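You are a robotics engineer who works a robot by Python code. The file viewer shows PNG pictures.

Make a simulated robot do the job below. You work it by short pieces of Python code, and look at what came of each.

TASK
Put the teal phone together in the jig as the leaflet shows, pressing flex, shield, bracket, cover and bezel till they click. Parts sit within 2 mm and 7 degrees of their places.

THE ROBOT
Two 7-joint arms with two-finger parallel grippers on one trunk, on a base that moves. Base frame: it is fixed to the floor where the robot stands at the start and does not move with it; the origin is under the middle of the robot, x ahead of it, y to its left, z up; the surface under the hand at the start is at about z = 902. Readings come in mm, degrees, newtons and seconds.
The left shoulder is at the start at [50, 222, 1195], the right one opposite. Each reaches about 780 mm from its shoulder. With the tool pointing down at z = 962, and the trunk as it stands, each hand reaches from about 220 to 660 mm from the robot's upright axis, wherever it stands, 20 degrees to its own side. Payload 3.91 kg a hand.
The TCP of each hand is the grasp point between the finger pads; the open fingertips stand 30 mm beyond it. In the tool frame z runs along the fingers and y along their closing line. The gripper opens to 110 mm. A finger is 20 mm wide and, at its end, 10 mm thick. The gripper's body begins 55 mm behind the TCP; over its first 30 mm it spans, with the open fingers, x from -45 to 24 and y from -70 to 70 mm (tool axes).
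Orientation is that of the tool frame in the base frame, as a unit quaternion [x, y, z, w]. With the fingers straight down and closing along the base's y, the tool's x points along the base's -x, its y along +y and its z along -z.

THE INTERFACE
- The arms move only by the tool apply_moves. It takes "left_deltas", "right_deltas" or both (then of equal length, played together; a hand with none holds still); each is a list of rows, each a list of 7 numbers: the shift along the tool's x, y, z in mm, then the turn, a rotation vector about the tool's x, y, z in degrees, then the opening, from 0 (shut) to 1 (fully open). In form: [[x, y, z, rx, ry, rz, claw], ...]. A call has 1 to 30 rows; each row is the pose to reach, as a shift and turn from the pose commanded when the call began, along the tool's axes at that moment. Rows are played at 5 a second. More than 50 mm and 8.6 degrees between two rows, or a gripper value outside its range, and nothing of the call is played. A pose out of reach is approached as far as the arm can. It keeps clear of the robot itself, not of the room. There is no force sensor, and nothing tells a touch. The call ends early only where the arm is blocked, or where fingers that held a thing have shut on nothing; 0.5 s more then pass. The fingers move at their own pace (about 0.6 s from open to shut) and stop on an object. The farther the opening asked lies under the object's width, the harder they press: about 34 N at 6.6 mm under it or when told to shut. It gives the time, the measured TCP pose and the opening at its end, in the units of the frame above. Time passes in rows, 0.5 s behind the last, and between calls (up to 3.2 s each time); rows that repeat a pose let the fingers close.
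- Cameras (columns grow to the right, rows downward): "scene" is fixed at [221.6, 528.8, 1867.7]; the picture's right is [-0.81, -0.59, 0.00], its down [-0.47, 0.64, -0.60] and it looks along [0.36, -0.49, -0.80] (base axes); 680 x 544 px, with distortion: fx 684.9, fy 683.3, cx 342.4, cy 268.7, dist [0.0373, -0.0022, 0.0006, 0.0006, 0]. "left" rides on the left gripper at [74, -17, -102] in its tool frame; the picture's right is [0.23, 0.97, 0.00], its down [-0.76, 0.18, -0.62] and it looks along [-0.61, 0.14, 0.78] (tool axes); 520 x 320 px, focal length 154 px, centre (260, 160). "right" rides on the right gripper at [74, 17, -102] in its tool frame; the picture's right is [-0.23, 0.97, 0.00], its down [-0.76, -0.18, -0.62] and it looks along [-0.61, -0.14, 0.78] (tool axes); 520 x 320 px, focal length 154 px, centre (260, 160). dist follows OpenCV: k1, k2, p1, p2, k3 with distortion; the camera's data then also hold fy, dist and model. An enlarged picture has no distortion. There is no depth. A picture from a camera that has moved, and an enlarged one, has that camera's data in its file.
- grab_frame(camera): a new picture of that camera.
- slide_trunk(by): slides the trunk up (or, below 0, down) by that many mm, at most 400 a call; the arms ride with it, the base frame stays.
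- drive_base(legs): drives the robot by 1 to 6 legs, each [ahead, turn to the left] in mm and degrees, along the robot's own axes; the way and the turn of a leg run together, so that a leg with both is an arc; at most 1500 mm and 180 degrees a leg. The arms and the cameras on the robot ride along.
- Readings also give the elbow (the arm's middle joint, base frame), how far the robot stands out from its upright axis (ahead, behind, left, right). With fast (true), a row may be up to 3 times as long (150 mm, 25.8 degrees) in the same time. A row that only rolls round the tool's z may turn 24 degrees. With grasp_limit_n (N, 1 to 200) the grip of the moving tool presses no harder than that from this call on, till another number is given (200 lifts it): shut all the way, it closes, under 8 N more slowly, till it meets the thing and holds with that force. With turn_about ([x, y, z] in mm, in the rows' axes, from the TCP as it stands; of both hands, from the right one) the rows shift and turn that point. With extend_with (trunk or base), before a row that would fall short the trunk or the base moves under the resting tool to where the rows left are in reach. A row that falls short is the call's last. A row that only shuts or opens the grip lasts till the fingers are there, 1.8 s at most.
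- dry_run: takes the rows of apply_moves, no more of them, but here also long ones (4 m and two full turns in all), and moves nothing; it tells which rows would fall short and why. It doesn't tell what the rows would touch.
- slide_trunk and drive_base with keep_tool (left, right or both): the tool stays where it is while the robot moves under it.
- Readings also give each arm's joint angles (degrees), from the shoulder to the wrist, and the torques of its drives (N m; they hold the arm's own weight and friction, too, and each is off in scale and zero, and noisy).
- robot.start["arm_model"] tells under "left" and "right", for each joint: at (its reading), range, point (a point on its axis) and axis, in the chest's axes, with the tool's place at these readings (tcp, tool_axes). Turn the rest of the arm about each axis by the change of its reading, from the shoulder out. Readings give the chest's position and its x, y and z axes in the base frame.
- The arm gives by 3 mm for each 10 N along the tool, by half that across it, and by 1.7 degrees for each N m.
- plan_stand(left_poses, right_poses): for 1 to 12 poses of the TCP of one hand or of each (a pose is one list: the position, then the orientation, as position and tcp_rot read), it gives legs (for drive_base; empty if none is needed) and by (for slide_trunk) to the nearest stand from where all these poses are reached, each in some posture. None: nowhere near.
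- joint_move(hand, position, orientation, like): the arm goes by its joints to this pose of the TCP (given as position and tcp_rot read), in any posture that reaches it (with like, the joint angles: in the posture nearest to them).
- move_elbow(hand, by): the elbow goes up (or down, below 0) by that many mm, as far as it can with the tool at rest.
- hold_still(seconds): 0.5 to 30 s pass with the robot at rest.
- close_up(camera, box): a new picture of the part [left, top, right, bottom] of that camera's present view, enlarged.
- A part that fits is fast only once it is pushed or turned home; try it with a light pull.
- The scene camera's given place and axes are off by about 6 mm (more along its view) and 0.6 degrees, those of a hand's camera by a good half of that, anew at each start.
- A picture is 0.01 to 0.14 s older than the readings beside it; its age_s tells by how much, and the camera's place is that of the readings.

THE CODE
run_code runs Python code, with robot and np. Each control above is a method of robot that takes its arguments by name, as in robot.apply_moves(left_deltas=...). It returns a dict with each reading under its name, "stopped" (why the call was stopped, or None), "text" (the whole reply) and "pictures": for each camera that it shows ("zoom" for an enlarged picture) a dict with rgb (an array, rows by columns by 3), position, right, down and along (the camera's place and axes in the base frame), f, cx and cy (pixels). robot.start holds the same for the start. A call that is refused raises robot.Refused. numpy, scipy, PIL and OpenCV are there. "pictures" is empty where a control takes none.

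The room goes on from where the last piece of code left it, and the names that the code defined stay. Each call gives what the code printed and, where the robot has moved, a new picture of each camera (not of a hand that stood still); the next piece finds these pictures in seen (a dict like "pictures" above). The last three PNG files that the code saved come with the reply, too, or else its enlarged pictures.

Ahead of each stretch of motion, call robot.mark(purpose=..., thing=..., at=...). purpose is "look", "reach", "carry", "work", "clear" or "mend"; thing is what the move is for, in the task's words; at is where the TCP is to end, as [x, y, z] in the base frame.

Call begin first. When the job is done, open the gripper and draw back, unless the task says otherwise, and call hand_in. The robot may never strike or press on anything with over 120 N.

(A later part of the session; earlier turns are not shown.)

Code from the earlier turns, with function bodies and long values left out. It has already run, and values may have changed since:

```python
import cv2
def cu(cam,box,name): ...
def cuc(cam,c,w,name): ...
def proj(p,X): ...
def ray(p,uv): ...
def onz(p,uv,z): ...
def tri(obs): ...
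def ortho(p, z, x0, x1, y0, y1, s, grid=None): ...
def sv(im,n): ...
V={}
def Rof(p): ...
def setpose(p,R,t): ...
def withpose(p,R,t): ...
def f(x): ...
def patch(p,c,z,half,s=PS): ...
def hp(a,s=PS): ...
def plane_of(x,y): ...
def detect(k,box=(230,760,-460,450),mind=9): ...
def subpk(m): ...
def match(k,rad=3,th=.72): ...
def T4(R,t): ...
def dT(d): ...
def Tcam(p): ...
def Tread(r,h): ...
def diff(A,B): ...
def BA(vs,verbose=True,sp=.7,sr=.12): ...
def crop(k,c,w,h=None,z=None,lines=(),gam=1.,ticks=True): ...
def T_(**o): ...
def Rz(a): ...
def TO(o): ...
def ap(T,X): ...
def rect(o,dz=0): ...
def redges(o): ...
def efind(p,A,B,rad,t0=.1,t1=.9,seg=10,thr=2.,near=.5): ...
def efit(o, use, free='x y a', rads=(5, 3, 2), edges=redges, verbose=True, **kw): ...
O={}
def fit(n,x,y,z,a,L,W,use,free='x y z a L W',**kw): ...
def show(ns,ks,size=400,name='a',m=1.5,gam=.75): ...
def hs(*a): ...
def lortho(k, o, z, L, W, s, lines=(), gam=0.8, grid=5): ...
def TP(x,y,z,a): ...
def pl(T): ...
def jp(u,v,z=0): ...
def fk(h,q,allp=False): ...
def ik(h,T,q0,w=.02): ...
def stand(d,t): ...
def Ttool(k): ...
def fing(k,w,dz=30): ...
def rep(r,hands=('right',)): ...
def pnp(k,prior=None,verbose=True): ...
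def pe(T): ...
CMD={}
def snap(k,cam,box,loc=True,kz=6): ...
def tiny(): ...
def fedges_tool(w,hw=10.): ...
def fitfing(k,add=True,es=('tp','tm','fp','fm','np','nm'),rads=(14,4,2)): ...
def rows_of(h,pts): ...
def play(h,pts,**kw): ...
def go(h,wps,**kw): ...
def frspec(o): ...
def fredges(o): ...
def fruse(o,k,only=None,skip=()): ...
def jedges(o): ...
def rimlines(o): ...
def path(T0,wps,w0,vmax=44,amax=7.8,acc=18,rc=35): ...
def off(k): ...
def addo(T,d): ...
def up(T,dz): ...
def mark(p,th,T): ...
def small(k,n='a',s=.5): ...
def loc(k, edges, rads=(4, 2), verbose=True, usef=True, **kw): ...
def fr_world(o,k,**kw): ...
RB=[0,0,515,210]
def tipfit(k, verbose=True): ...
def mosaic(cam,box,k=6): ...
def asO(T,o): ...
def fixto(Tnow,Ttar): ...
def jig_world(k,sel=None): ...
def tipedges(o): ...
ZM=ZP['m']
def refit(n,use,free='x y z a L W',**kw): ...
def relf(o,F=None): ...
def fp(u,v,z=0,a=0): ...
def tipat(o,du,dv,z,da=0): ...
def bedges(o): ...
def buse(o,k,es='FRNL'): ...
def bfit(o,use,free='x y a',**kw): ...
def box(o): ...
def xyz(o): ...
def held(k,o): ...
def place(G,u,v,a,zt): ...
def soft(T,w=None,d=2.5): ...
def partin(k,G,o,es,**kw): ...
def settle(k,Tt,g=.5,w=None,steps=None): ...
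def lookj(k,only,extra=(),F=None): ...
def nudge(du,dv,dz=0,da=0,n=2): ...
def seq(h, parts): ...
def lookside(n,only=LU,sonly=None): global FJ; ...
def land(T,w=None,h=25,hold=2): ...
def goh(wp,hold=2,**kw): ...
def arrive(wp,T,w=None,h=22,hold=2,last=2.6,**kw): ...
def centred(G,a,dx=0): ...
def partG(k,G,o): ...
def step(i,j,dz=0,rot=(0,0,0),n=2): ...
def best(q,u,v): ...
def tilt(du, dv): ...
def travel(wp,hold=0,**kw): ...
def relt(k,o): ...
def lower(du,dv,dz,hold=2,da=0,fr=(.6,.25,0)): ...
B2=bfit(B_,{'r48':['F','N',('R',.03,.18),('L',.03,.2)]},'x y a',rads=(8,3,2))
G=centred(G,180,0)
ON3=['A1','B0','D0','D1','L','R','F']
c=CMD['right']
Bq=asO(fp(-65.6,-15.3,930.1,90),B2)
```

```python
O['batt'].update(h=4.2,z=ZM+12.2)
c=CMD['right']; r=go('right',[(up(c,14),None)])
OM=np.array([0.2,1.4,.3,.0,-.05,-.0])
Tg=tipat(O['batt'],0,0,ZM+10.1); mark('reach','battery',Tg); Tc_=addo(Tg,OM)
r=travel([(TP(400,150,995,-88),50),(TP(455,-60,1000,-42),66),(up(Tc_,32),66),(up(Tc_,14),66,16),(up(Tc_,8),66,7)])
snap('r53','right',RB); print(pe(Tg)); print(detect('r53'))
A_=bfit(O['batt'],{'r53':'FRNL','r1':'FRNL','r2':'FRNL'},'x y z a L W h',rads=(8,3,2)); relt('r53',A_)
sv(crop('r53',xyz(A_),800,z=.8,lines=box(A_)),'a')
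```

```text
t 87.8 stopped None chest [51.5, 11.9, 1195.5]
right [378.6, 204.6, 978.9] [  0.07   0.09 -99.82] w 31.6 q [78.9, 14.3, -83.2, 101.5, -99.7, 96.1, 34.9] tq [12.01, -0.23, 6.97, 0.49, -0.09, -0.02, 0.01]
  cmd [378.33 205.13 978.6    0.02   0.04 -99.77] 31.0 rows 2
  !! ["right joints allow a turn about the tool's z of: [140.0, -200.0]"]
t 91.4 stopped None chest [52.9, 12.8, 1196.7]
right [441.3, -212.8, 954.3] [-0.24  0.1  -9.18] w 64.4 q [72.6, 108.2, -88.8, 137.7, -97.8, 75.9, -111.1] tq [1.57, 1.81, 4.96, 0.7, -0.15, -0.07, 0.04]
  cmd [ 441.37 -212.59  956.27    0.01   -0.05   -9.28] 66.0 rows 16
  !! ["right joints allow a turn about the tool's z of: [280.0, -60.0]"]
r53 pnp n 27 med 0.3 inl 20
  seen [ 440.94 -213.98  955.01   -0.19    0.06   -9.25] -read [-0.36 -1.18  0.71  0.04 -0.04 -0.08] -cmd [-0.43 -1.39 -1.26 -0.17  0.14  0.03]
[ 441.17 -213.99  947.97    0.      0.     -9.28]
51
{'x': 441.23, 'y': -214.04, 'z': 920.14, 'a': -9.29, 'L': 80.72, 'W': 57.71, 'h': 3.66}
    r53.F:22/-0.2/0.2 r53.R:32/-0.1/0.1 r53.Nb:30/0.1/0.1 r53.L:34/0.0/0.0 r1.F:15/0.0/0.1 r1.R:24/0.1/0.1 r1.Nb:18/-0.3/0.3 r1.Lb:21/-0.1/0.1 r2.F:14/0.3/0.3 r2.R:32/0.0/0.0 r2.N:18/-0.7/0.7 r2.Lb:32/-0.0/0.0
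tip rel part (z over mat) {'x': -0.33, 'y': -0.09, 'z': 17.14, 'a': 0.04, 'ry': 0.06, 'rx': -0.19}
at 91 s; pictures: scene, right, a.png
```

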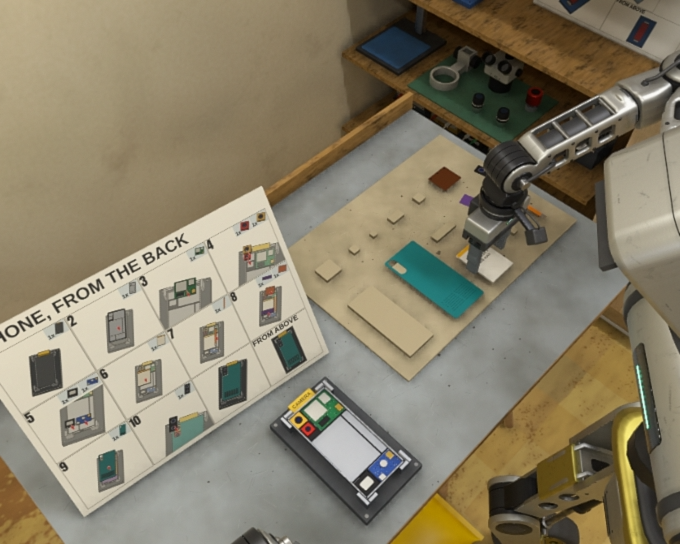

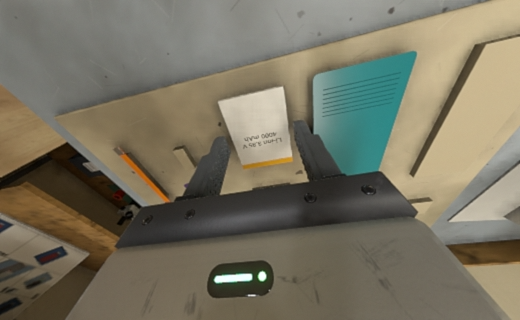

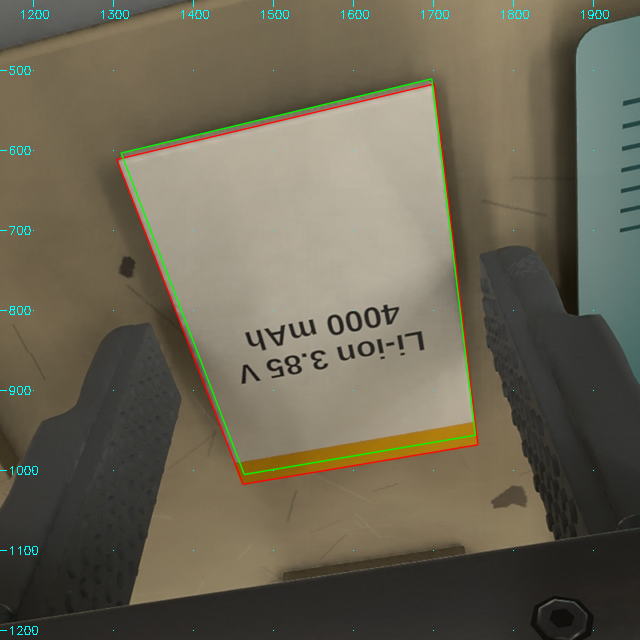

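```python
r=lower(0,0,-7.6,hold=1)
snap('r54','right',RB); q=relt('r54',A_)
if 8.8<q['z']<10.9 and abs(q['y'])<1.6:
    r=play('right',[(CMD['right'],0)],grasp_limit_n=12)
    snap('r55','right',RB); q=relt('r55',A_)
    ESb=['F','N',('R',.05,.3),('R',.7,.95),('L',.05,.3),('L',.75,.95)]
    A2=bfit(A_,{'r55':ESb},'x y a',rads=(10,3,2)); G=held('r55',A2)
    lookside('55',['A1','D0','D1','R','B0','F'])
    sv(hs(crop('l55',fp(-65,-12,931)[:3,3],400,z=1.7,gam=.7),crop('s55',fp(-65,-12,931)[:3,3],300,z=2.3,gam=.7)),'a')
else: tiny()
```

```text
t 92.3 stopped None chest [52.9, 12.9, 1196.7]
right [442.6, -212.2, 948.7] [-0.24  0.1  -9.18] w 64.4 q [71.8, 107.5, -89.7, 137.3, -99.0, 74.7, -110.6] tq [1.73, 1.95, 5.21, 0.3, -0.16, 0.02, 0.05]
  cmd [ 441.37 -212.59  948.67    0.01   -0.05   -9.28] 66.0 rows 4
  !! ["right joints allow a turn about the tool's z of: [280.0, -60.0]"]
r54 pnp n 27 med 0.27 inl 23
  seen [ 441.68 -213.25  948.23   -0.2     0.06   -9.2 ] -read [-0.92 -1.05 -0.47  0.03 -0.04 -0.02] -cmd [ 0.31 -0.65 -0.44 -0.19  0.15  0.08]
tip rel part (z over mat) {'x': 0.28, 'y': 0.75, 'z': 10.36, 'a': 0.09, 'ry': 0.06, 'rx': -0.2}
t 93.5 stopped None chest [52.9, 12.8, 1196.7]
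right [442.7, -212.3, 948.7] [-0.23 -0.02 -9.18] w 57.7 q [71.8, 107.5, -89.7, 137.3, -99.1, 74.7, -110.6] tq [2.21, 2.31, 5.01, 0.52, -0.1, -0.03, 0.0]
  cmd [ 441.37 -212.59  948.67    0.01   -0.05   -9.28] 0 rows 1
  !! ["right joints allow a turn about the tool's z of: [280.0, -60.0]"]
r55 pnp n 29 med 0.38 inl 24
  seen [ 441.76 -213.32  948.17   -0.23    0.05   -9.21] -read [-0.94 -1.02 -0.53  0.01  0.07 -0.04] -cmd [ 0.39 -0.73 -0.5  -0.22  0.14  0.07]
tip rel part (z over mat) {'x': 0.38, 'y': 0.67, 'z': 10.3, 'a': 0.08, 'ry': 0.05, 'rx': -0.23}
{'x': 441.29, 'y': -213.21, 'z': 920.14, 'a': -9.06, 'L': 80.72, 'W': 57.71, 'h': 3.66}
    r55.F:23/-0.1/0.2 r55.Nb:31/-0.0/0.0 r55.R:8/0.3/0.3 r55.R:13/-0.1/0.1 r55.L:14/-0.1/0.1 r55.L:7/0.0/0.1
in tip frame {'x': -0.45, 'y': 0.15, 'z': 1.98, 'a': 0.15, 'ry': -0.05, 'rx': 0.23}
{'x': 444.51, 'y': 203.25, 'z': 934.4, 'a': -9.73, 'L': 162, 'W': 76, 'hr': 3.2, 'hf': 5.3, 'A0': -52, 'A1': -50, 'B0': 32, 'B1': 34, 'C0': 6, 'C1': 8, 'D0': -25, 'D1': -23, 'E0': 14, 'E1': 16, 'Y': 59, 'r0': 41, 'r1': 57, 's0': 18, 's1': 34, 'ry': 0, 'rx': 0}
    l55.A1t:29/0.2/0.2 l55.B0f:22/-0.1/0.1 l55.D0t:31/0.2/0.2 l55.D1f:31/-0.5/0.5 l55.F:27/-0.6/0.6 l55.R:40/-0.5/0.5 s55.A1t:20/0.1/0.1 s55.B0f:19/0.0/0.0 s55.D0t:29/-0.1/0.1 s55.D1f:29/0.1/0.1 s55.F:25/-0.2/0.2 s55.R:40/0.1/0.1
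frame moved {'x': -0.01, 'y': -0.0, 'z': 0.0, 'a': -0.0, 'ry': 0.0, 'rx': 0.0}
at 94 s; pictures: scene, right, a.png
```

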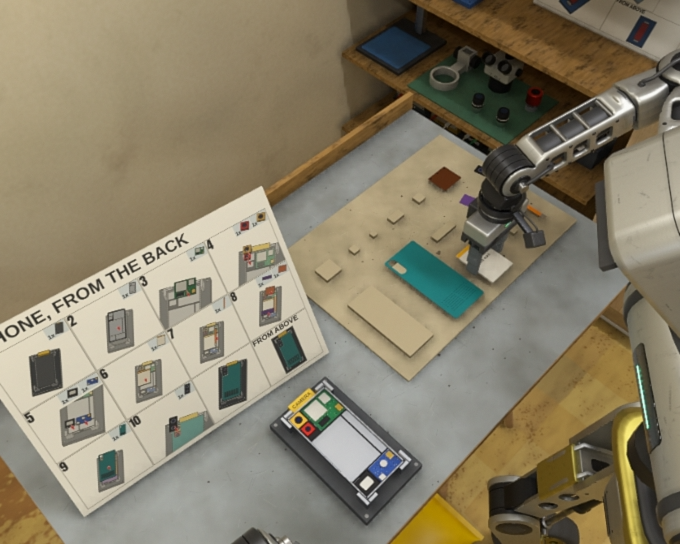

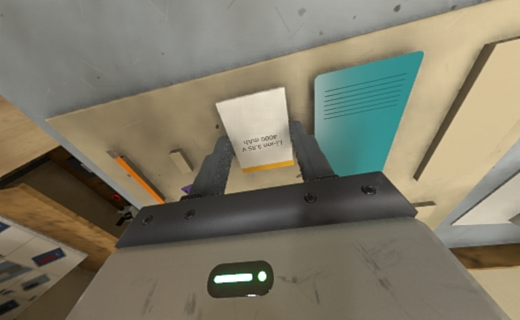

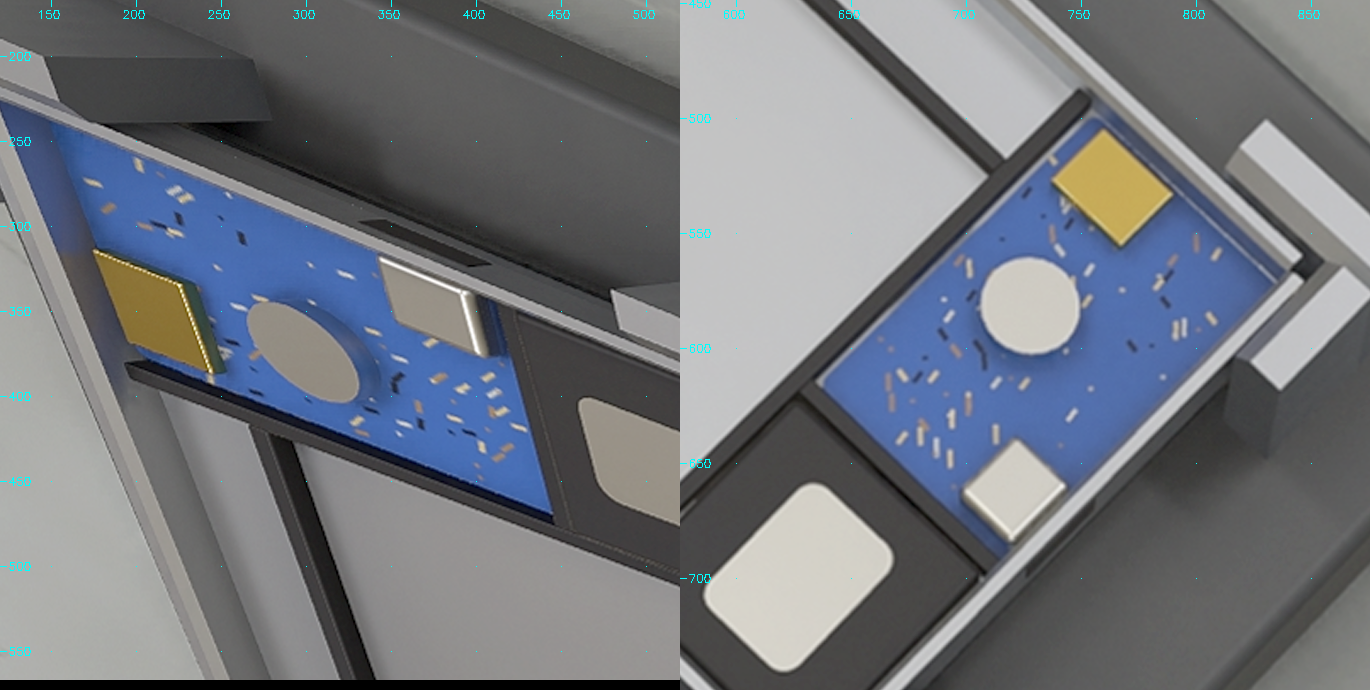

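```python
K1=efit(asO(fp(40.5,-30.3,931.7),dict(L=10,W=8)),{'r52':'RF','l55':'RF','s55':'RFNL'},'x y z L W',rads=(6,3,2),near=.9); print(relf(K1))
K2=efit(asO(fp(-58.5,-30.3,931.7),dict(L=10,W=8)),{'r52':'RFN','l55':'RF','s55':'RFNL'},'x y z L W',rads=(6,3,2),near=.9); print(relf(K2))
G=centred(G,0,0)
OJ=np.array([.35,1.15,-.1,.04,-.03,-.05])
Tp=place(G,-9,6.55,0,935.0); c=CMD['right']; mark('carry','battery',Tp); Tc_=addo(Tp,OJ); print(pe(Tp))
r=travel([(up(c,6),None,8),(up(c,32),None),(TP(455,-60,988,-9.4),None),(TP(445,130,988,-9.6),None),(up(Tc_,20),None),(up(Tc_,11),None,14),(up(Tc_,5),None,6)],hold=2)
ON4=['L','R','N']
lookj('r56',ON4,jig_world('',['NL','NR'])); A56=partin('r56',G,A2,['F','N',('R',.05,.3),('L',.75,.95)])
sv(crop('r56',xyz(A56),800,z=.9,lines=box(A56)[:1]),'a')
```

```text
{'L': 10.93, 'W': 7.8, 'x': 478.46, 'y': 166.17, 'z': 931.53, 'a': np.float64(-9.73), 'ry': np.float64(0.0), 'rx': np.float64(0.0)}
    r52.R:5/-0.1/0.1 l55.R:2/0.2/0.2 s55.R:3/0.1/0.1 s55.N:2/0.0/0.2 s55.L:3/-0.0/0.1
{'x': 39.73, 'y': -30.82, 'z': -2.87, 'a': -0.0, 'ry': 0.0, 'rx': 0.0}
{'L': 11.04, 'W': 7.85, 'x': 381.12, 'y': 183.23, 'z': 931.42, 'a': np.float64(-9.73), 'ry': np.float64(0.0), 'rx': np.float64(0.0)}
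    r52.R:4/-0.1/0.1 r52.F:2/0.8/0.9 r52.N:2/0.2/0.2 l55.R:5/0.0/0.1 l55.F:4/0.1/0.2 s55.R:3/0.2/0.2 s55.F:2/-2.2/2.2 s55.N:2/-0.2/0.2 s55.L:3/-0.0/0.0
{'x': -59.09, 'y': -30.45, 'z': -2.98, 'a': -0.0, 'ry': 0.0, 'rx': 0.0}
[437.18 211.09 965.     0.     0.    -9.73]
t 97.0 stopped None chest [52.4, 13.5, 1194.9]
right [439.5, 215.0, 969.9] [ 0.22  0.13 -9.64] w 57.7 q [80.4, 15.9, -84.5, 90.9, -99.2, 92.8, -66.8] tq [13.5, 0.34, 7.39, 0.75, -0.07, -0.07, 0.03]
  cmd [437.53 212.24 969.9    0.04  -0.02  -9.78] 0.0 rows 17
  !! ["right joints allow a turn about the tool's z of: [240.0, -100.0]"]
r56 loc feat 54 0.11 edges -0.3 -0.3 -0.1 -0.1 0.1 -0.1 -0.1 -0.2 -0.2 -0.2 -0.3 -0.2 -0.1 -0.1 -0.0 -0.2
  seen [438.07 213.29 969.53   0.16   0.05  -9.73] -read [-1.43 -1.71 -0.37 -0.07 -0.07 -0.09] -cmd [ 0.55  1.05 -0.37  0.13  0.05  0.05]
slip [ 0.81 -0.01  0.   -0.   -0.    0.11] part {'x': -7.71, 'y': 9.07, 'z': 7.1, 'a': 0.11, 'ry': 0.05, 'rx': 0.16} tip z 939.53
at 97 s; pictures: scene, right, a.png
```

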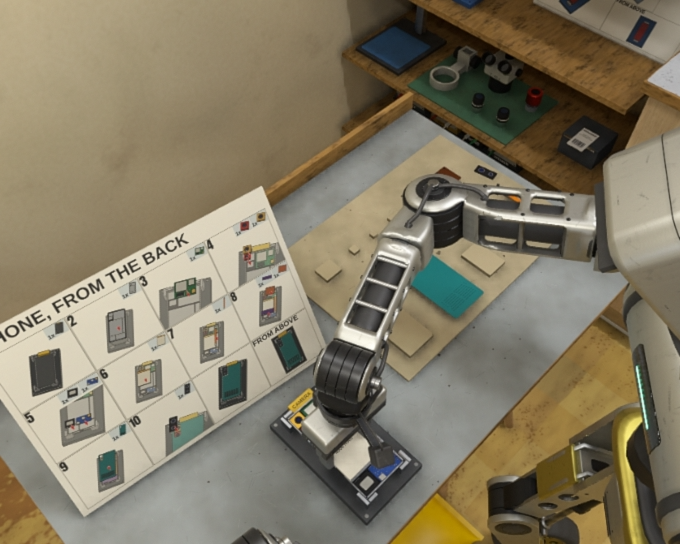

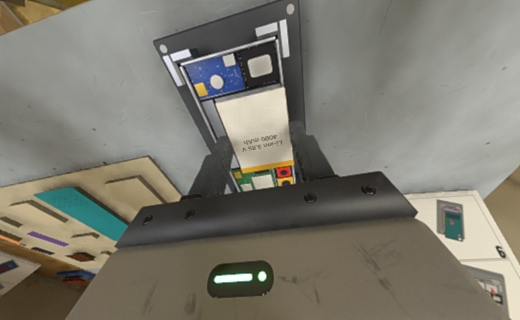

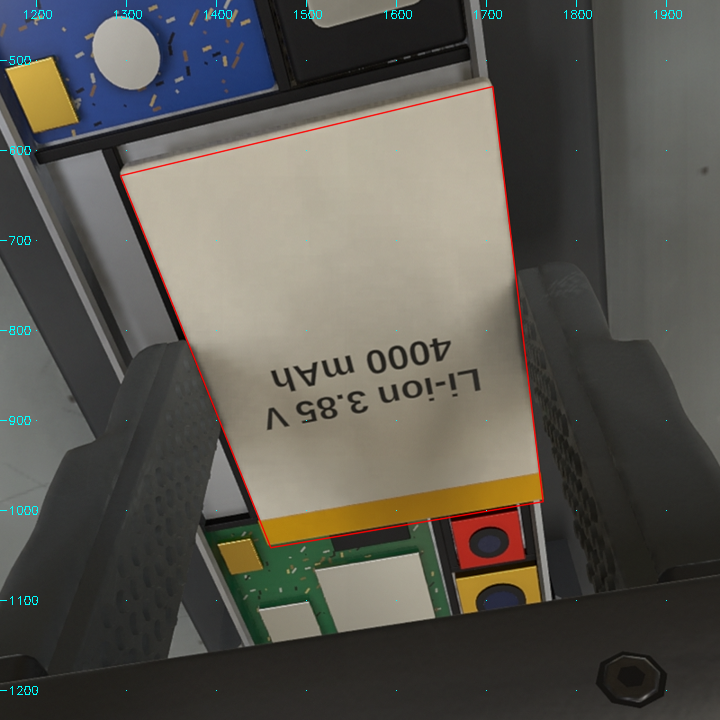

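```python
def shiftpx(k0,k1,c,w=60,h=30):
    c=np.round(c).astype(int); g=lambda k,m:V[k]['rgb'][c[1]-h-m:c[1]+h+m,c[0]-w-m:c[0]+w+m].mean(2).astype(np.float32)
    m=cv2.matchTemplate(g(k1,10),g(k0,0),cv2.TM_CCOEFF_NORMED); r=subpk(m); print('shift (row,col)',None if r is None else np.round(r[0]-10,2))
shiftpx('r55','r56',(1520,885)); shiftpx('r55','r56',(1640,860))
q=bfit(asO(Ttool('r56')@G,A2),{'r56':['F','N',('R',.05,.3),('L',.75,.95)]},'x y a',rads=(2,1.5))
A56=partG('r56',G,A2)
sv(hs(crop('r55',(1700,990),120,z=4),crop('r56',(1700,990),120,z=4,lines=box(A56)[:1])),'a')
```

```text
shift (row,col) [-0.03 -0.01]
shift (row,col) [-0.03 -0.01]
{'x': 437.66, 'y': 213.6, 'z': np.float64(941.5), 'a': -9.55, 'L': 80.72, 'W': 57.71, 'h': 3.66, 'ry': np.float64(0.05), 'rx': np.float64(0.16)}
    r56.F:23/-0.5/0.5 r56.Nb:29/-0.1/0.2 r56.R:7/-0.2/0.2 r56.L:7/-0.2/0.2
part {'x': -8.51, 'y': 8.95, 'z': 7.1, 'a': -0.0, 'ry': 0.05, 'rx': 0.16} tip z 939.53
at 97 s; pictures: a.png
```

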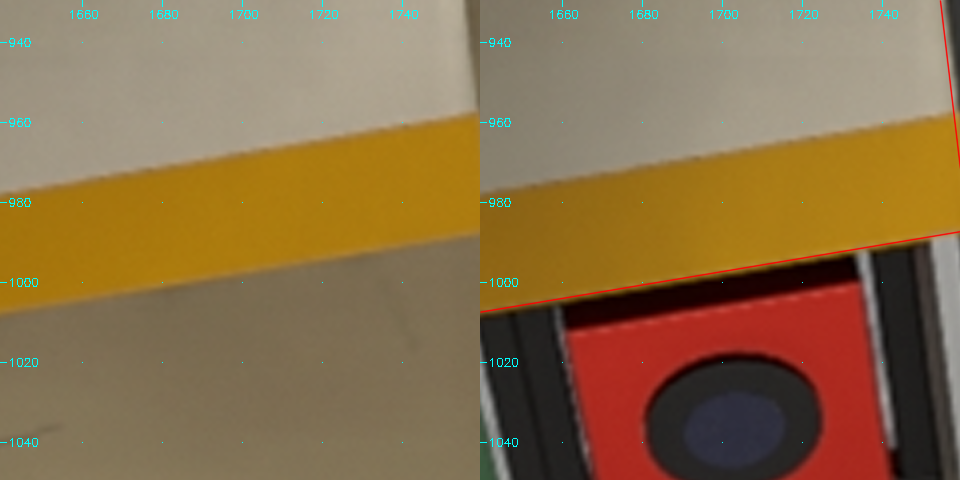

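```python
r=lower(-.2,-1.4,-4.8,hold=3,fr=(.8,.4,0))
lookj('r57',ON4,jig_world('',['NL','NR'])); A57=partG('r57',G,A2); shiftpx('r55','r57',(1520,885)); tiny()
```

```text
t 98.3 stopped None chest [52.4, 13.5, 1194.9]
right [438.0, 211.3, 966.0] [ 0.22  0.13 -9.64] w 57.7 q [79.9, 16.5, -84.8, 91.5, -99.6, 92.4, -66.8] tq [13.14, -0.31, 7.29, 0.6, -0.09, -0.04, 0.02]
  cmd [437.1  210.9  965.1    0.04  -0.02  -9.78] 0.0 rows 6
  !! ["right joints allow a turn about the tool's z of: [240.0, -100.0]"]
r57 loc feat 53 0.11 edges -0.1 -0.3 -0.1 -0.1 -0.0 -0.2 -0.2 -0.2 -0.2 -0.2 -0.2 -0.1 -0.1 -0.1 -0.1 -0.2
  seen [438.5  210.25 965.03   0.19   0.05  -9.73] -read [ 0.5  -1.05 -0.97 -0.05 -0.07 -0.09] -cmd [ 1.41 -0.65 -0.07  0.15  0.05  0.04]
part {'x': -7.58, 'y': 6.03, 'z': 2.61, 'a': -0.01, 'ry': 0.05, 'rx': 0.19} tip z 935.03
shift (row,col) [-0.04 -0.  ]
at 98 s; pictures: scene, right, z.png
```

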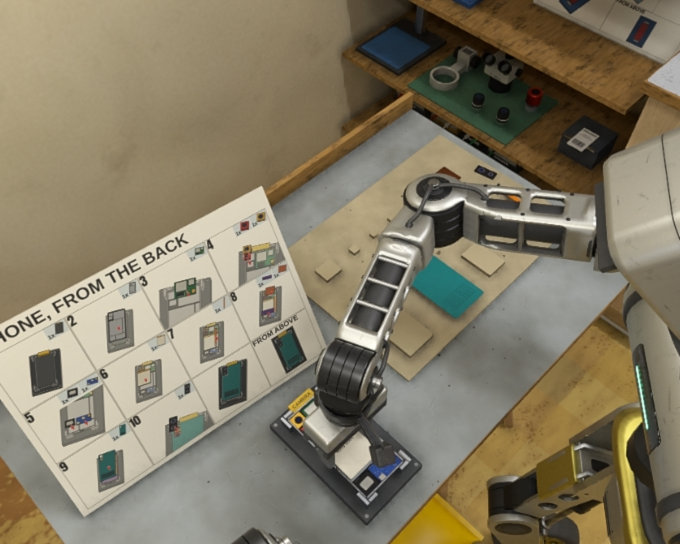

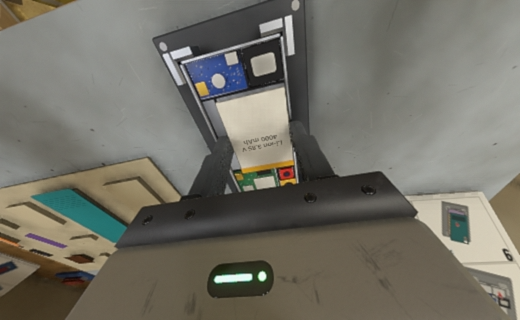

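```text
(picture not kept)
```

```python
r=step(-.7,.95,0,n=4)
lookj('r58',ON4,jig_world('',['NL','NR'])); A58=partG('r58',G,A2); tiny()
```

```text
t 99.2 stopped None chest [52.4, 13.5, 1194.9]
right [437.0, 210.7, 964.1] [ 0.22  0.13 -9.64] w 57.7 q [79.9, 16.6, -84.8, 91.9, -99.6, 92.4, -66.5] tq [12.93, 0.25, 7.37, 0.52, -0.08, -0.04, -0.03]
  cmd [436.02 211.38 965.1    0.04  -0.02  -9.78] 0.0 rows 4
  !! ["right joints allow a turn about the tool's z of: [240.0, -100.0]"]
r58 loc feat 54 0.09 edges -0.2 -0.3 -0.1 -0.1 -0.0 -0.2 -0.2 -0.2 -0.2 -0.2 -0.2 -0.1 -0.1 -0.1 -0.1 -0.2
  seen [437.09 209.54 964.87   0.19   0.05  -9.74] -read [ 0.09 -1.16  0.77 -0.05 -0.08 -0.1 ] -cmd [ 1.07 -1.85 -0.23  0.15  0.05  0.04]
part {'x': -8.85, 'y': 5.1, 'z': 2.44, 'a': -0.01, 'ry': 0.05, 'rx': 0.19} tip z 934.87
at 99 s; pictures: scene, z.png
```

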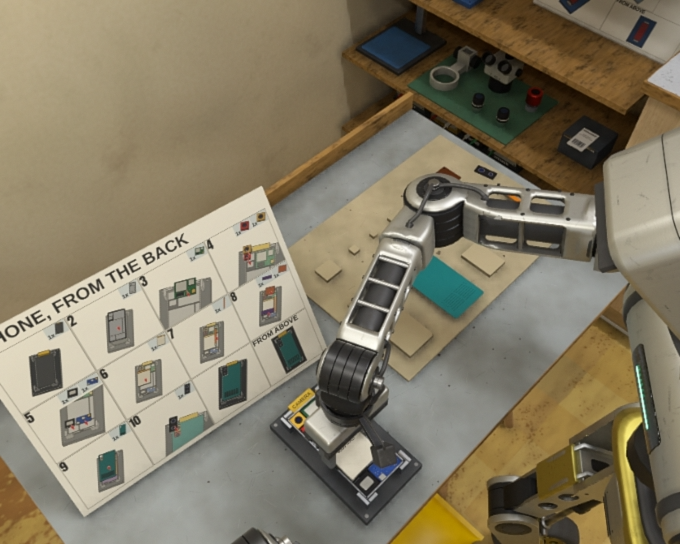

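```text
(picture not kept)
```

```python
r=step(.95,.7,0,n=4)
lookj('r59',ON4,jig_world('',['NL','NR'])); A59=partG('r59',G,A2); shiftpx('r55','r59',(1520,885)); tiny()
```

```text
t 100.1 stopped None chest [52.4, 13.5, 1194.9]
right [436.7, 212.3, 965.5] [ 0.22  0.13 -9.64] w 57.7 q [79.9, 16.3, -84.8, 91.5, -99.6, 92.3, -66.6] tq [13.05, -0.25, 7.23, 0.58, -0.08, -0.06, 0.0]
  cmd [436.51 212.46 965.1    0.04  -0.02  -9.78] 0.0 rows 4
  !! ["right joints allow a turn about the tool's z of: [240.0, -100.0]"]
r59 loc feat 56 0.14 edges -0.1 -0.3 -0.1 -0.1 0.0 -0.1 -0.1 -0.2 -0.2 -0.2 -0.3 -0.2 -0.1 -0.1 -0.1 -0.2
  seen [437.36 210.92 964.66   0.19   0.05  -9.74] -read [ 0.66 -1.38 -0.84 -0.04 -0.08 -0.09] -cmd [ 0.85 -1.53 -0.44  0.16  0.04  0.04]
part {'x': -8.81, 'y': 6.51, 'z': 2.24, 'a': -0.01, 'ry': 0.05, 'rx': 0.19} tip z 934.66
shift (row,col) [-0.04 -0.  ]
at 100 s; pictures: scene, z.png
```

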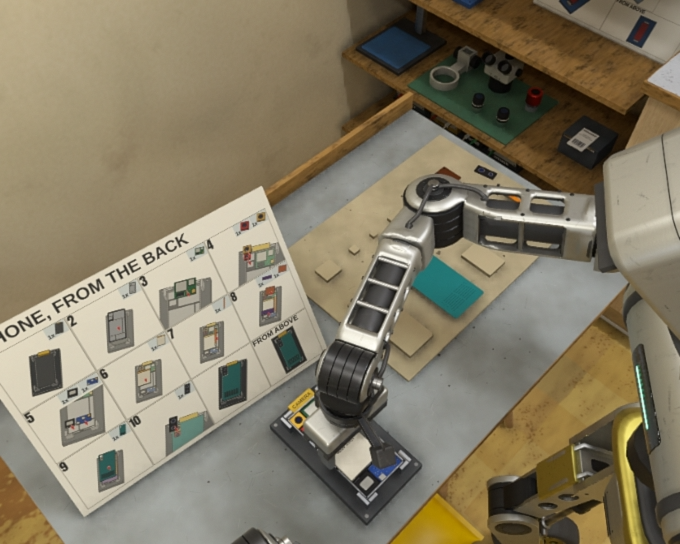

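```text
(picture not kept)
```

```python
c=CMD['right']; mark('clear','battery',up(c,25))
r=play('right',[(c,63)])
lookj('r60',ON4,jig_world('',['NL','NR']))
Aq=bfit(asO(fp(-8.8,6.5,933.4),A2),{'r60':['F','R']},'x y a',rads=(5,2,1.5)); print(relf(Aq))
sv(crop('r60',xyz(Aq),620,z=1.4,lines=box(Aq)[:1],gam=.8),'a')
fl=O['flex']
sv(hs(crop('r2',ap(TO(fl),[50,0,0]),110,z=4),crop('r2',ap(TO(fl),[-48,0,0]),110,z=4),crop('s25',ap(TO(fl),[-48,0,0]),70,z=6.3)),'b')
```

```text
t 100.7 stopped None chest [52.4, 13.5, 1194.9]
right [436.7, 212.3, 965.6] [ 0.22  0.13 -9.64] w 63.6 q [79.9, 16.3, -84.8, 91.5, -99.6, 92.3, -66.6] tq [12.92, -0.06, 7.03, 0.65, -0.08, -0.05, 0.0]
  cmd [436.51 212.46 965.1    0.04  -0.02  -9.78] 63 rows 1
  !! ["right joints allow a turn about the tool's z of: [240.0, -100.0]"]
r60 loc feat 54 0.11 edges -0.2 -0.3 -0.2 -0.2 0.0 -0.1 -0.2 -0.3 -0.3 -0.2 -0.3 -0.2 -0.1 -0.1 -0.1 -0.2
  seen [437.33 210.95 964.72   0.2    0.05  -9.73] -read [ 0.63 -1.35 -0.88 -0.03 -0.08 -0.09] -cmd [ 0.82 -1.5  -0.38  0.17  0.04  0.05]
{'x': 436.9, 'y': 211.31, 'z': np.float64(933.4), 'a': -9.59, 'L': 80.72, 'W': 57.71, 'h': 3.66, 'ry': np.float64(0.0), 'rx': np.float64(0.0)}
    r60.F:23/-0.0/0.0 r60.R:33/-0.0/0.0
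{'x': -8.86, 'y': 6.66, 'z': -1.0, 'a': 0.14, 'ry': 0.0, 'rx': 0.0}
at 101 s; pictures: scene, right, a.png, b.png
```

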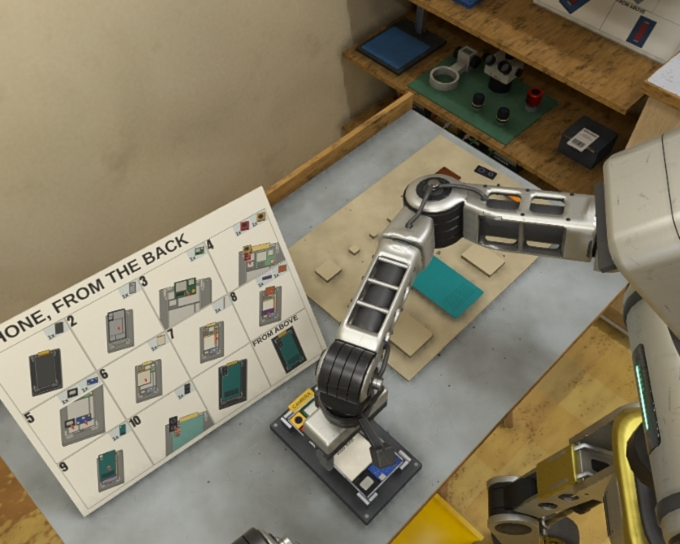

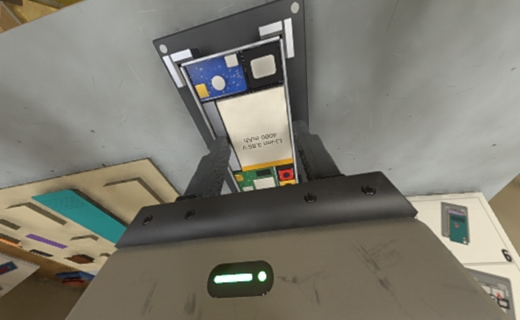

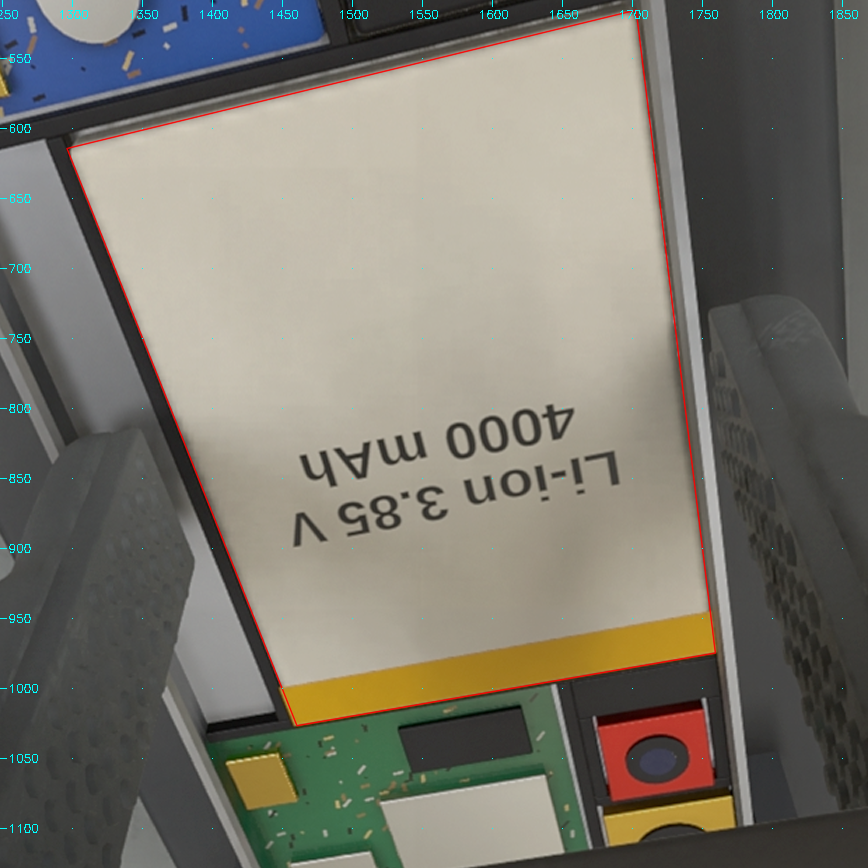

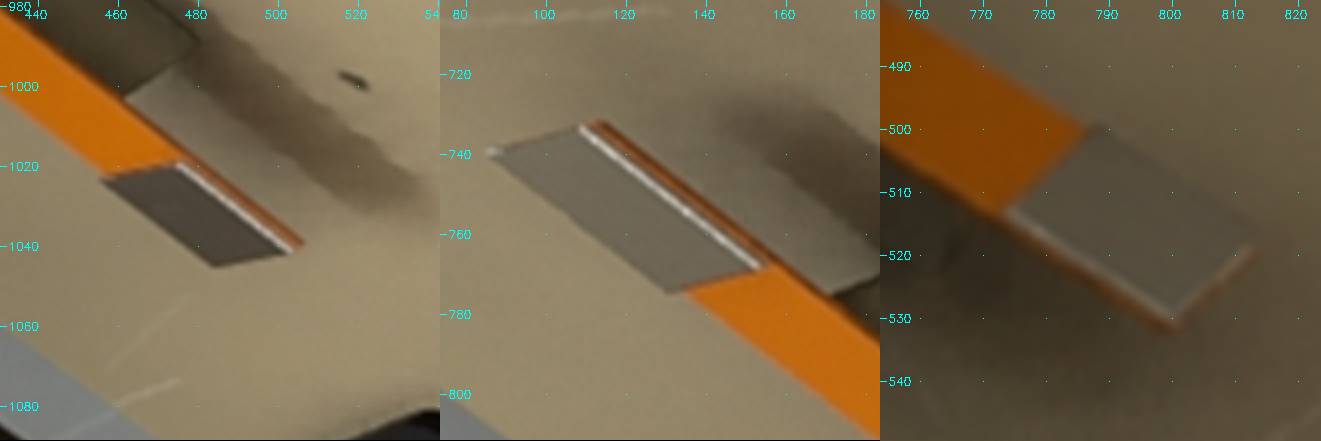

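```python
O['flex']=bfit({**O['flex'],'h':.6,'L':108,'W':8,'z':ZM+8.6},{'r2':['R','L'],'r1':'FRL','r53':['R','L','N'],'s1':'FRNL','r25':['F']},'x y z a W',rads=(4,2,1.5))
c=CMD['right']; r=go('right',[(up(c,14),None)])
OM=np.array([0.1,1.3,.3,.0,-.1,-.0])
Tg=tipat(O['flex'],0,0,ZM+7.3); mark('reach','flex',Tg); Tc_=addo(Tg,OM)
r=travel([(TP(445,150,992,-9.6),45),(TP(485,-160,995,-9.4),17),(up(Tc_,32),17),(up(Tc_,13),17,16),(up(Tc_,6),17,7)])
snap('r61','right',RB); print(pe(Tg)); print(detect('r61'))
X_=bfit(O['flex'],{'r61':'FRNL'},'x y a',rads=(6,3,2)); relt('r61',X_)
sv(crop('r61',xyz(X_),800,z=1.1,lines=box(X_)[:1]),'a')
```

```text
{'x': 451.36, 'y': -376.02, 'z': 916.76, 'a': -9.25, 'L': 108, 'W': 7.2, 'h': 0.6}
    r2.R:37/0.4/0.4 r2.Lb:37/0.2/0.2 r1.F:2/0.1/0.1 r1.R:25/-1.0/1.0 r1.Lb:26/-0.2/0.2 r53.R:36/0.0/0.0 r53.Lb:36/0.1/0.1 r53.Nb:2/1.5/1.5 s1.F:2/0.0/0.0 s1.R:25/-0.4/0.4 s1.Nb:2/2.1/2.1 s1.Lb:25/-0.1/0.1 r25.F:2/0.0/0.0
t 101.5 stopped None chest [52.4, 13.5, 1194.9]
right [437.9, 213.8, 977.3] [ 0.22  0.13 -9.64] w 63.6 q [81.2, 16.3, -83.9, 91.8, -98.4, 93.6, -66.4] tq [13.28, -0.27, 7.35, 0.57, 0.04, 0.03, 0.03]
  cmd [436.51 212.46 979.1    0.04  -0.02  -9.78] 63.0 rows 2
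  !! ["right joints allow a turn about the tool's z of: [240.0, -100.0]"]
t 105.3 stopped None chest [51.8, 12.2, 1197.4]
right [452.4, -374.0, 951.1] [ 0.11  0.01 -9.4 ] w 17.4 q [76.1, 126.7, -95.6, 118.4, -90.5, 71.4, -150.1] tq [-1.33, 1.94, 6.3, -0.12, -0.17, -0.06, 0.06]
  cmd [ 451.46 -374.72  951.47    0.02   -0.1    -9.25] 17.0 rows 18
  !! ["right joints allow a turn about the tool's z of: [320.0, -20.0]"]
r61 pnp n 39 med 0.19 inl 37
  seen [ 451.51 -375.21  951.44    0.09    0.04   -9.42] -read [-0.89 -1.21  0.34 -0.02  0.04 -0.01] -cmd [ 0.05 -0.49 -0.03  0.1   0.13 -0.16]
[ 451.36 -376.02  945.17    0.      0.     -9.25]
37
{'x': 451.57, 'y': -375.81, 'z': 916.76, 'a': -9.26, 'L': 108, 'W': 7.2, 'h': 0.6}
    r61.F:2/-0.7/1.0 r61.Nb:4/0.0/0.0 r61.Lb:40/0.0/0.1
tip rel part (z over mat) {'x': -0.18, 'y': 0.64, 'z': 13.57, 'a': -0.16, 'ry': 0.04, 'rx': 0.09}
at 105 s; pictures: scene, right, a.png
```

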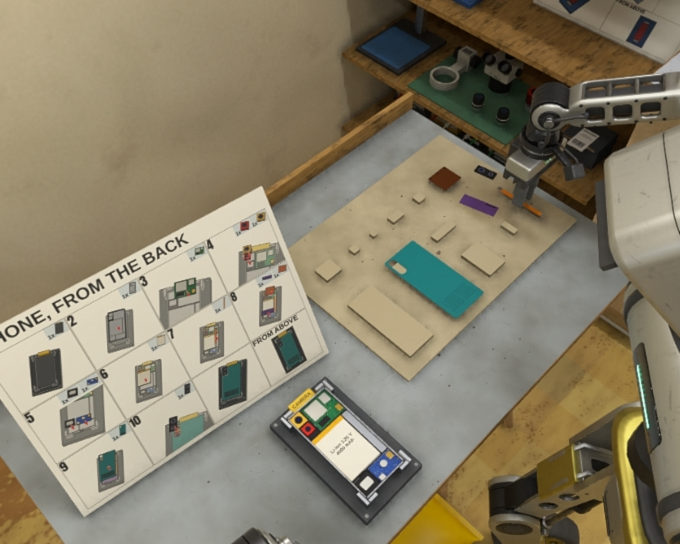

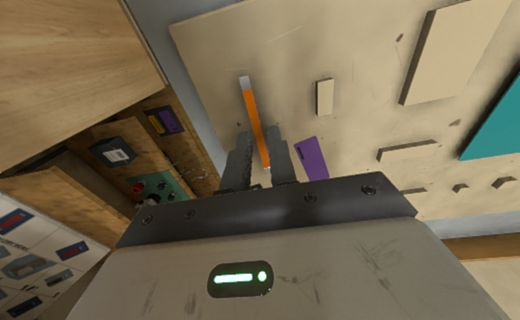

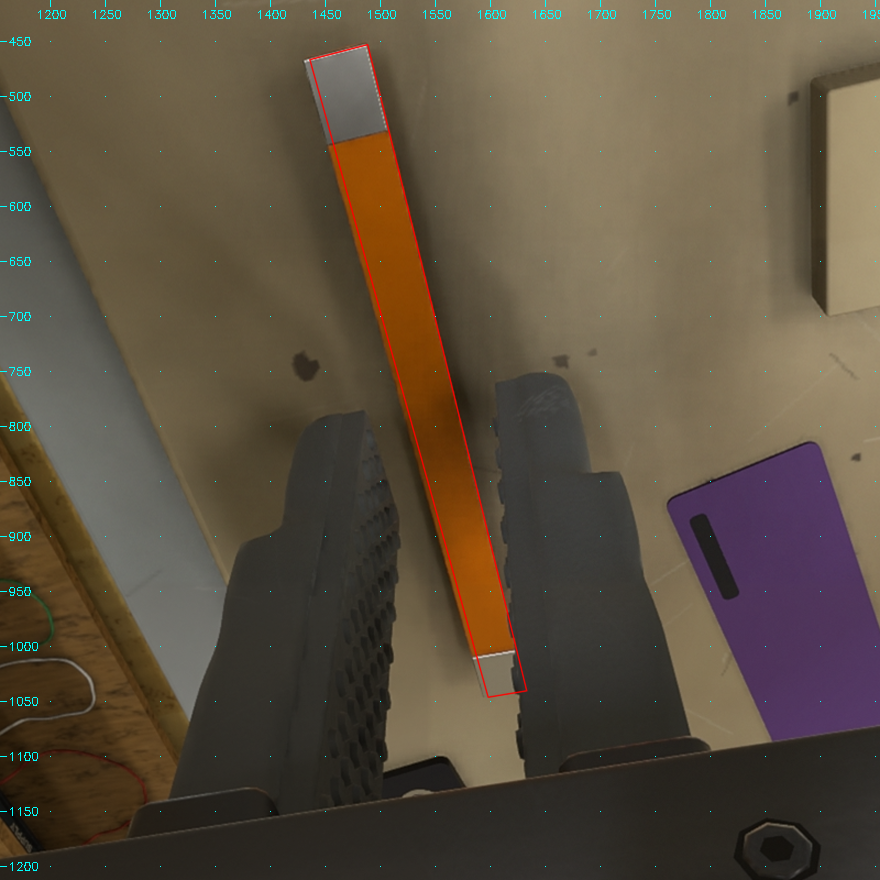

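```python
X_=bfit({**X_,'W':8,'h':.4,'z':ZM+8.5,'y':X_['y']-.4},{'r61':['F','R','N',('L',.1,.65)]},'x y a L W',rads=(4,3,2)); X_.update(L=108,W=8); q=relt('r61',X_)
r=lower(0,-.6,-6.2,hold=1)
snap('r62','right',RB); q=relt('r62',X_)
if 6.3<q['z']<7.8 and abs(q['y'])<1.3:
    r=play('right',[(CMD['right'],0)],grasp_limit_n=5)
    snap('r63','right',RB); q=relt('r63',X_)
    ESx=['N',('R',.65,.9),('L',.1,.35)]
    X2=bfit(asO(TO(X_)@T4(np.eye(3),[0,q['y'],0]),X_),{'r63':ESx},'x y a',rads=(6,3,2)); G=held('r63',X2)
    lookside('63',['A0','R','F'])
    Aq=bfit(Aq,{'r60':'FR','l63':'FR','s63':'FR'},'x y z a rx ry',rads=(3,2,1.5)); print(relf(Aq))
    sv(hs(crop('r63',xyz(X2),800,z=.8,lines=box(X2)[:1]),crop('s63',fp(-9,0,931)[:3,3],640,z=1,gam=.8)),'a')
else: tiny()
```

```text
{'x': 451.93, 'y': -376.3, 'z': np.float64(916.37), 'a': -9.28, 'L': 108.81, 'W': 8.01, 'h': 0.4}
    r61.F:2/1.0/1.0 r61.R:40/-0.0/0.2 r61.Nb:4/-0.0/0.0 r61.Lb:35/-0.0/0.1
tip rel part (z over mat) {'x': -0.61, 'y': 1.06, 'z': 13.57, 'a': -0.14, 'ry': 0.04, 'rx': 0.09}
t 106.4 stopped None chest [51.6, 12.2, 1197.4]
right [451.6, -375.7, 944.1] [ 0.11  0.01 -9.52] w 17.4 q [75.9, 126.1, -96.8, 117.9, -91.1, 70.1, -149.8] tq [-1.19, 1.9, 6.57, -0.34, 0.03, 0.06, -0.03]
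  cmd [ 451.36 -375.31  945.27    0.02   -0.1    -9.25] 17.0 rows 4
  !! ["right joints allow a turn about the tool's z of: [320.0, -20.0]"]
r62 pnp n 46 med 0.2 inl 40
  seen [ 452.15 -375.45  944.48    0.07    0.     -9.48] -read [ 0.55  0.25  0.38 -0.04 -0.    0.04] -cmd [ 0.79 -0.14 -0.79  0.07  0.09 -0.22]
tip rel part (z over mat) {'x': 0.08, 'y': 0.92, 'z': 6.61, 'a': -0.2, 'ry': 0.0, 'rx': 0.07}
t 107.4 stopped None chest [51.7, 12.1, 1197.4]
right [452.6, -375.7, 944.5] [-0.01  0.11 -9.52] w 7.5 q [75.9, 126.1, -96.7, 117.9, -91.1, 70.1, -149.9] tq [-0.75, 1.67, 6.32, 0.32, 0.09, -0.14, 0.03]
  cmd [ 451.36 -375.31  945.27    0.02   -0.1    -9.25] 0 rows 1
  !! ["right joints allow a turn about the tool's z of: [320.0, -20.0]"]
r63 pnp n 45 med 0.22 inl 38
  seen [ 452.25 -376.51  944.71    0.02    0.04   -9.49] -read [-0.35 -0.81  0.21  0.01 -0.08  0.03] -cmd [ 0.89 -1.2  -0.56  0.02  0.13 -0.24]
tip rel part (z over mat) {'x': 0.33, 'y': -0.14, 'z': 6.84, 'a': -0.21, 'ry': 0.04, 'rx': 0.02}
{'x': 451.57, 'y': -376.31, 'z': np.float64(916.37), 'a': -9.38, 'L': 108, 'W': 8, 'h': 0.4, 'ry': np.float64(0.0), 'rx': np.float64(0.0)}
    r63.Nb:4/-0.0/0.0 r63.R:19/-0.2/0.2 r63.Lb:19/-0.2/0.2
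in tip frame {'x': -0.69, 'y': 0.08, 'z': 1.66, 'a': 0.11, 'ry': -0.04, 'rx': -0.02}
{'x': 444.44, 'y': 203.26, 'z': 934.4, 'a': -9.71, 'L': 162, 'W': 76, 'hr': 3.2, 'hf': 5.3, 'A0': -52, 'A1': -50, 'B0': 32, 'B1': 34, 'C0': 6, 'C1': 8, 'D0': -25, 'D1': -23, 'E0': 14, 'E1': 16, 'Y': 59, 'r0': 41, 'r1': 57, 's0': 18, 's1': 34, 'ry': 0, 'rx': 0}
    l63.A0f:22/-0.1/0.1 l63.F:27/-0.4/0.5 l63.R:40/-0.5/0.5 s63.A0f:14/0.5/0.5 s63.F:25/0.0/0.0 s63.R:40/0.1/0.1
frame moved {'x': -0.07, 'y': 0.0, 'z': 0.0, 'a': 0.02, 'ry': 0.0, 'rx': 0.0}
{'x': 436.82, 'y': 211.23, 'z': 933.24, 'a': -9.43, 'L': 80.72, 'W': 57.71, 'h': 3.66, 'ry': -0.33, 'rx': 0.27}
    r60.F:23/-0.0/0.1 r60.R:33/-0.0/0.1 l63.F:20/-0.1/0.1 l63.R:26/0.1/0.2 s63.F:17/0.1/0.1 s63.R:25/-0.0/0.0
{'x': -8.86, 'y': 6.57, 'z': -1.16, 'a': 0.28, 'ry': -0.33, 'rx': 0.27}
at 107 s; pictures: scene, right, a.png
```

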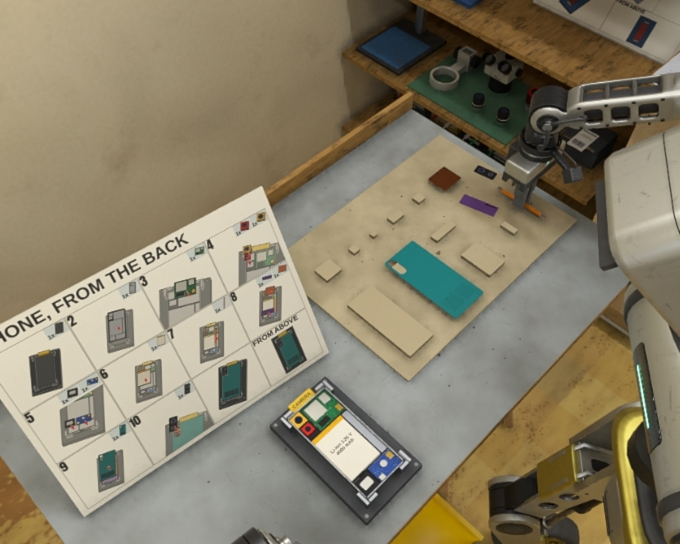

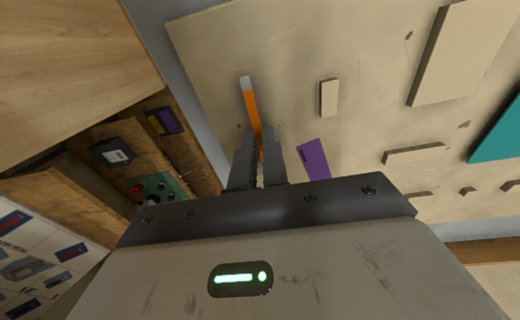

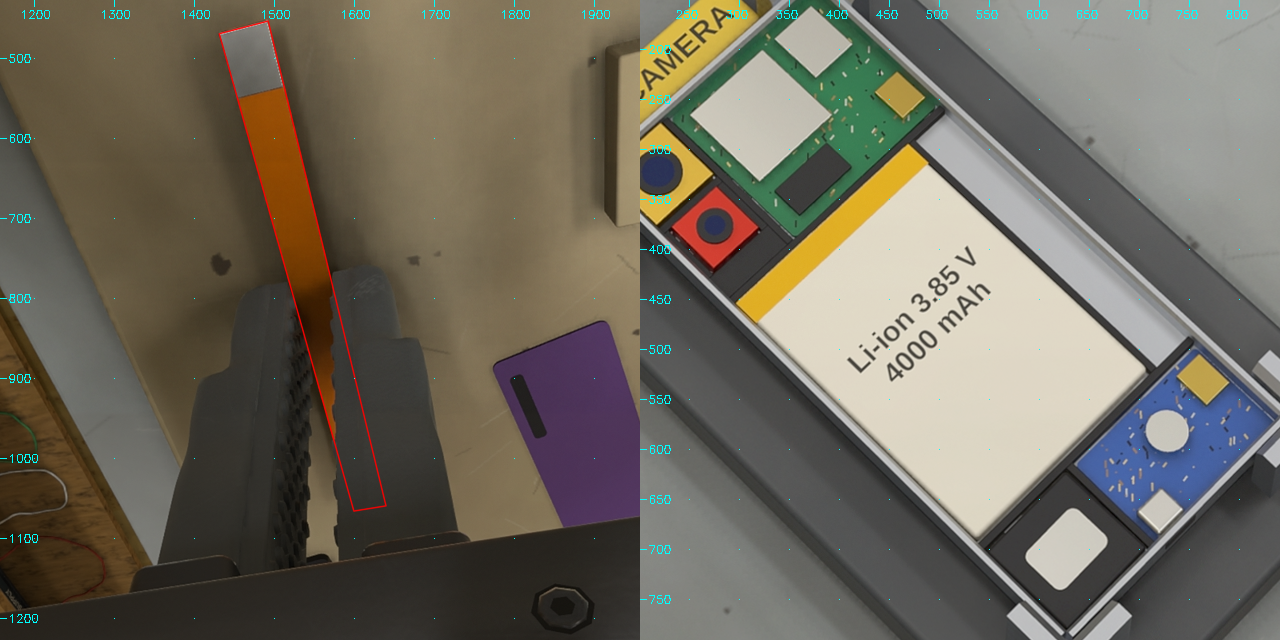

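```python
G=centred(G,0.05,0)
OJ=np.array([-.2,1.1,0,.0,-.03,-.05])
Tp=place(G,-9.3,-30.5,0,935.0); c=CMD['right']; mark('carry','flex',Tp); Tc_=addo(Tp,OJ); print(pe(Tp))
r=travel([(up(c,6),None,8),(up(c,32),None),(TP(485,-160,988,-9.4),None),(TP(445,90,988,-9.6),None),(up(Tc_,20),None),(up(Tc_,11),None,14),(up(Tc_,4),None,6)],hold=1)
lookj('r64',ON4,jig_world('',['NL','NR'])); X64=partG('r64',G,X2)
sv(crop('r64',xyz(X64),800,z=.9,lines=box(X64)[:1]),'a')
```

```text
[430.8  174.59 965.     0.     0.    -9.76]
t 111.6 stopped None chest [52.1, 13.7, 1195.9]
right [430.2, 175.8, 969.2] [ 0.    0.   -9.98] w 6.9 q [79.6, 22.7, -84.6, 100.9, -99.2, 93.2, -63.4] tq [12.41, -0.15, 7.1, 0.43, -0.03, 0.0, -0.03]
  cmd [430.6  175.69 969.     0.01  -0.03  -9.81] 0.0 rows 19
  !! ["right joints allow a turn about the tool's z of: [240.0, -110.0]"]
r64 loc feat 63 0.09 edges 0.0 -0.2 -0.0 0.1 -0.1 -0.1 -0.2 -0.2 -0.0 -0.1 -0.2 -0.2 -0.1 -0.0 -0.1 0.0
  seen [430.33 174.8  968.61  -0.02  -0.01  -9.99] -read [ 0.13 -1.   -0.59 -0.03 -0.01 -0.01] -cmd [-0.27 -0.89 -0.39 -0.03  0.02 -0.18]
part {'x': -9.79, 'y': -30.38, 'z': 5.87, 'a': -0.23, 'ry': -0.01, 'rx': -0.02} tip z 938.61
at 112 s; pictures: scene, right, a.png
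```

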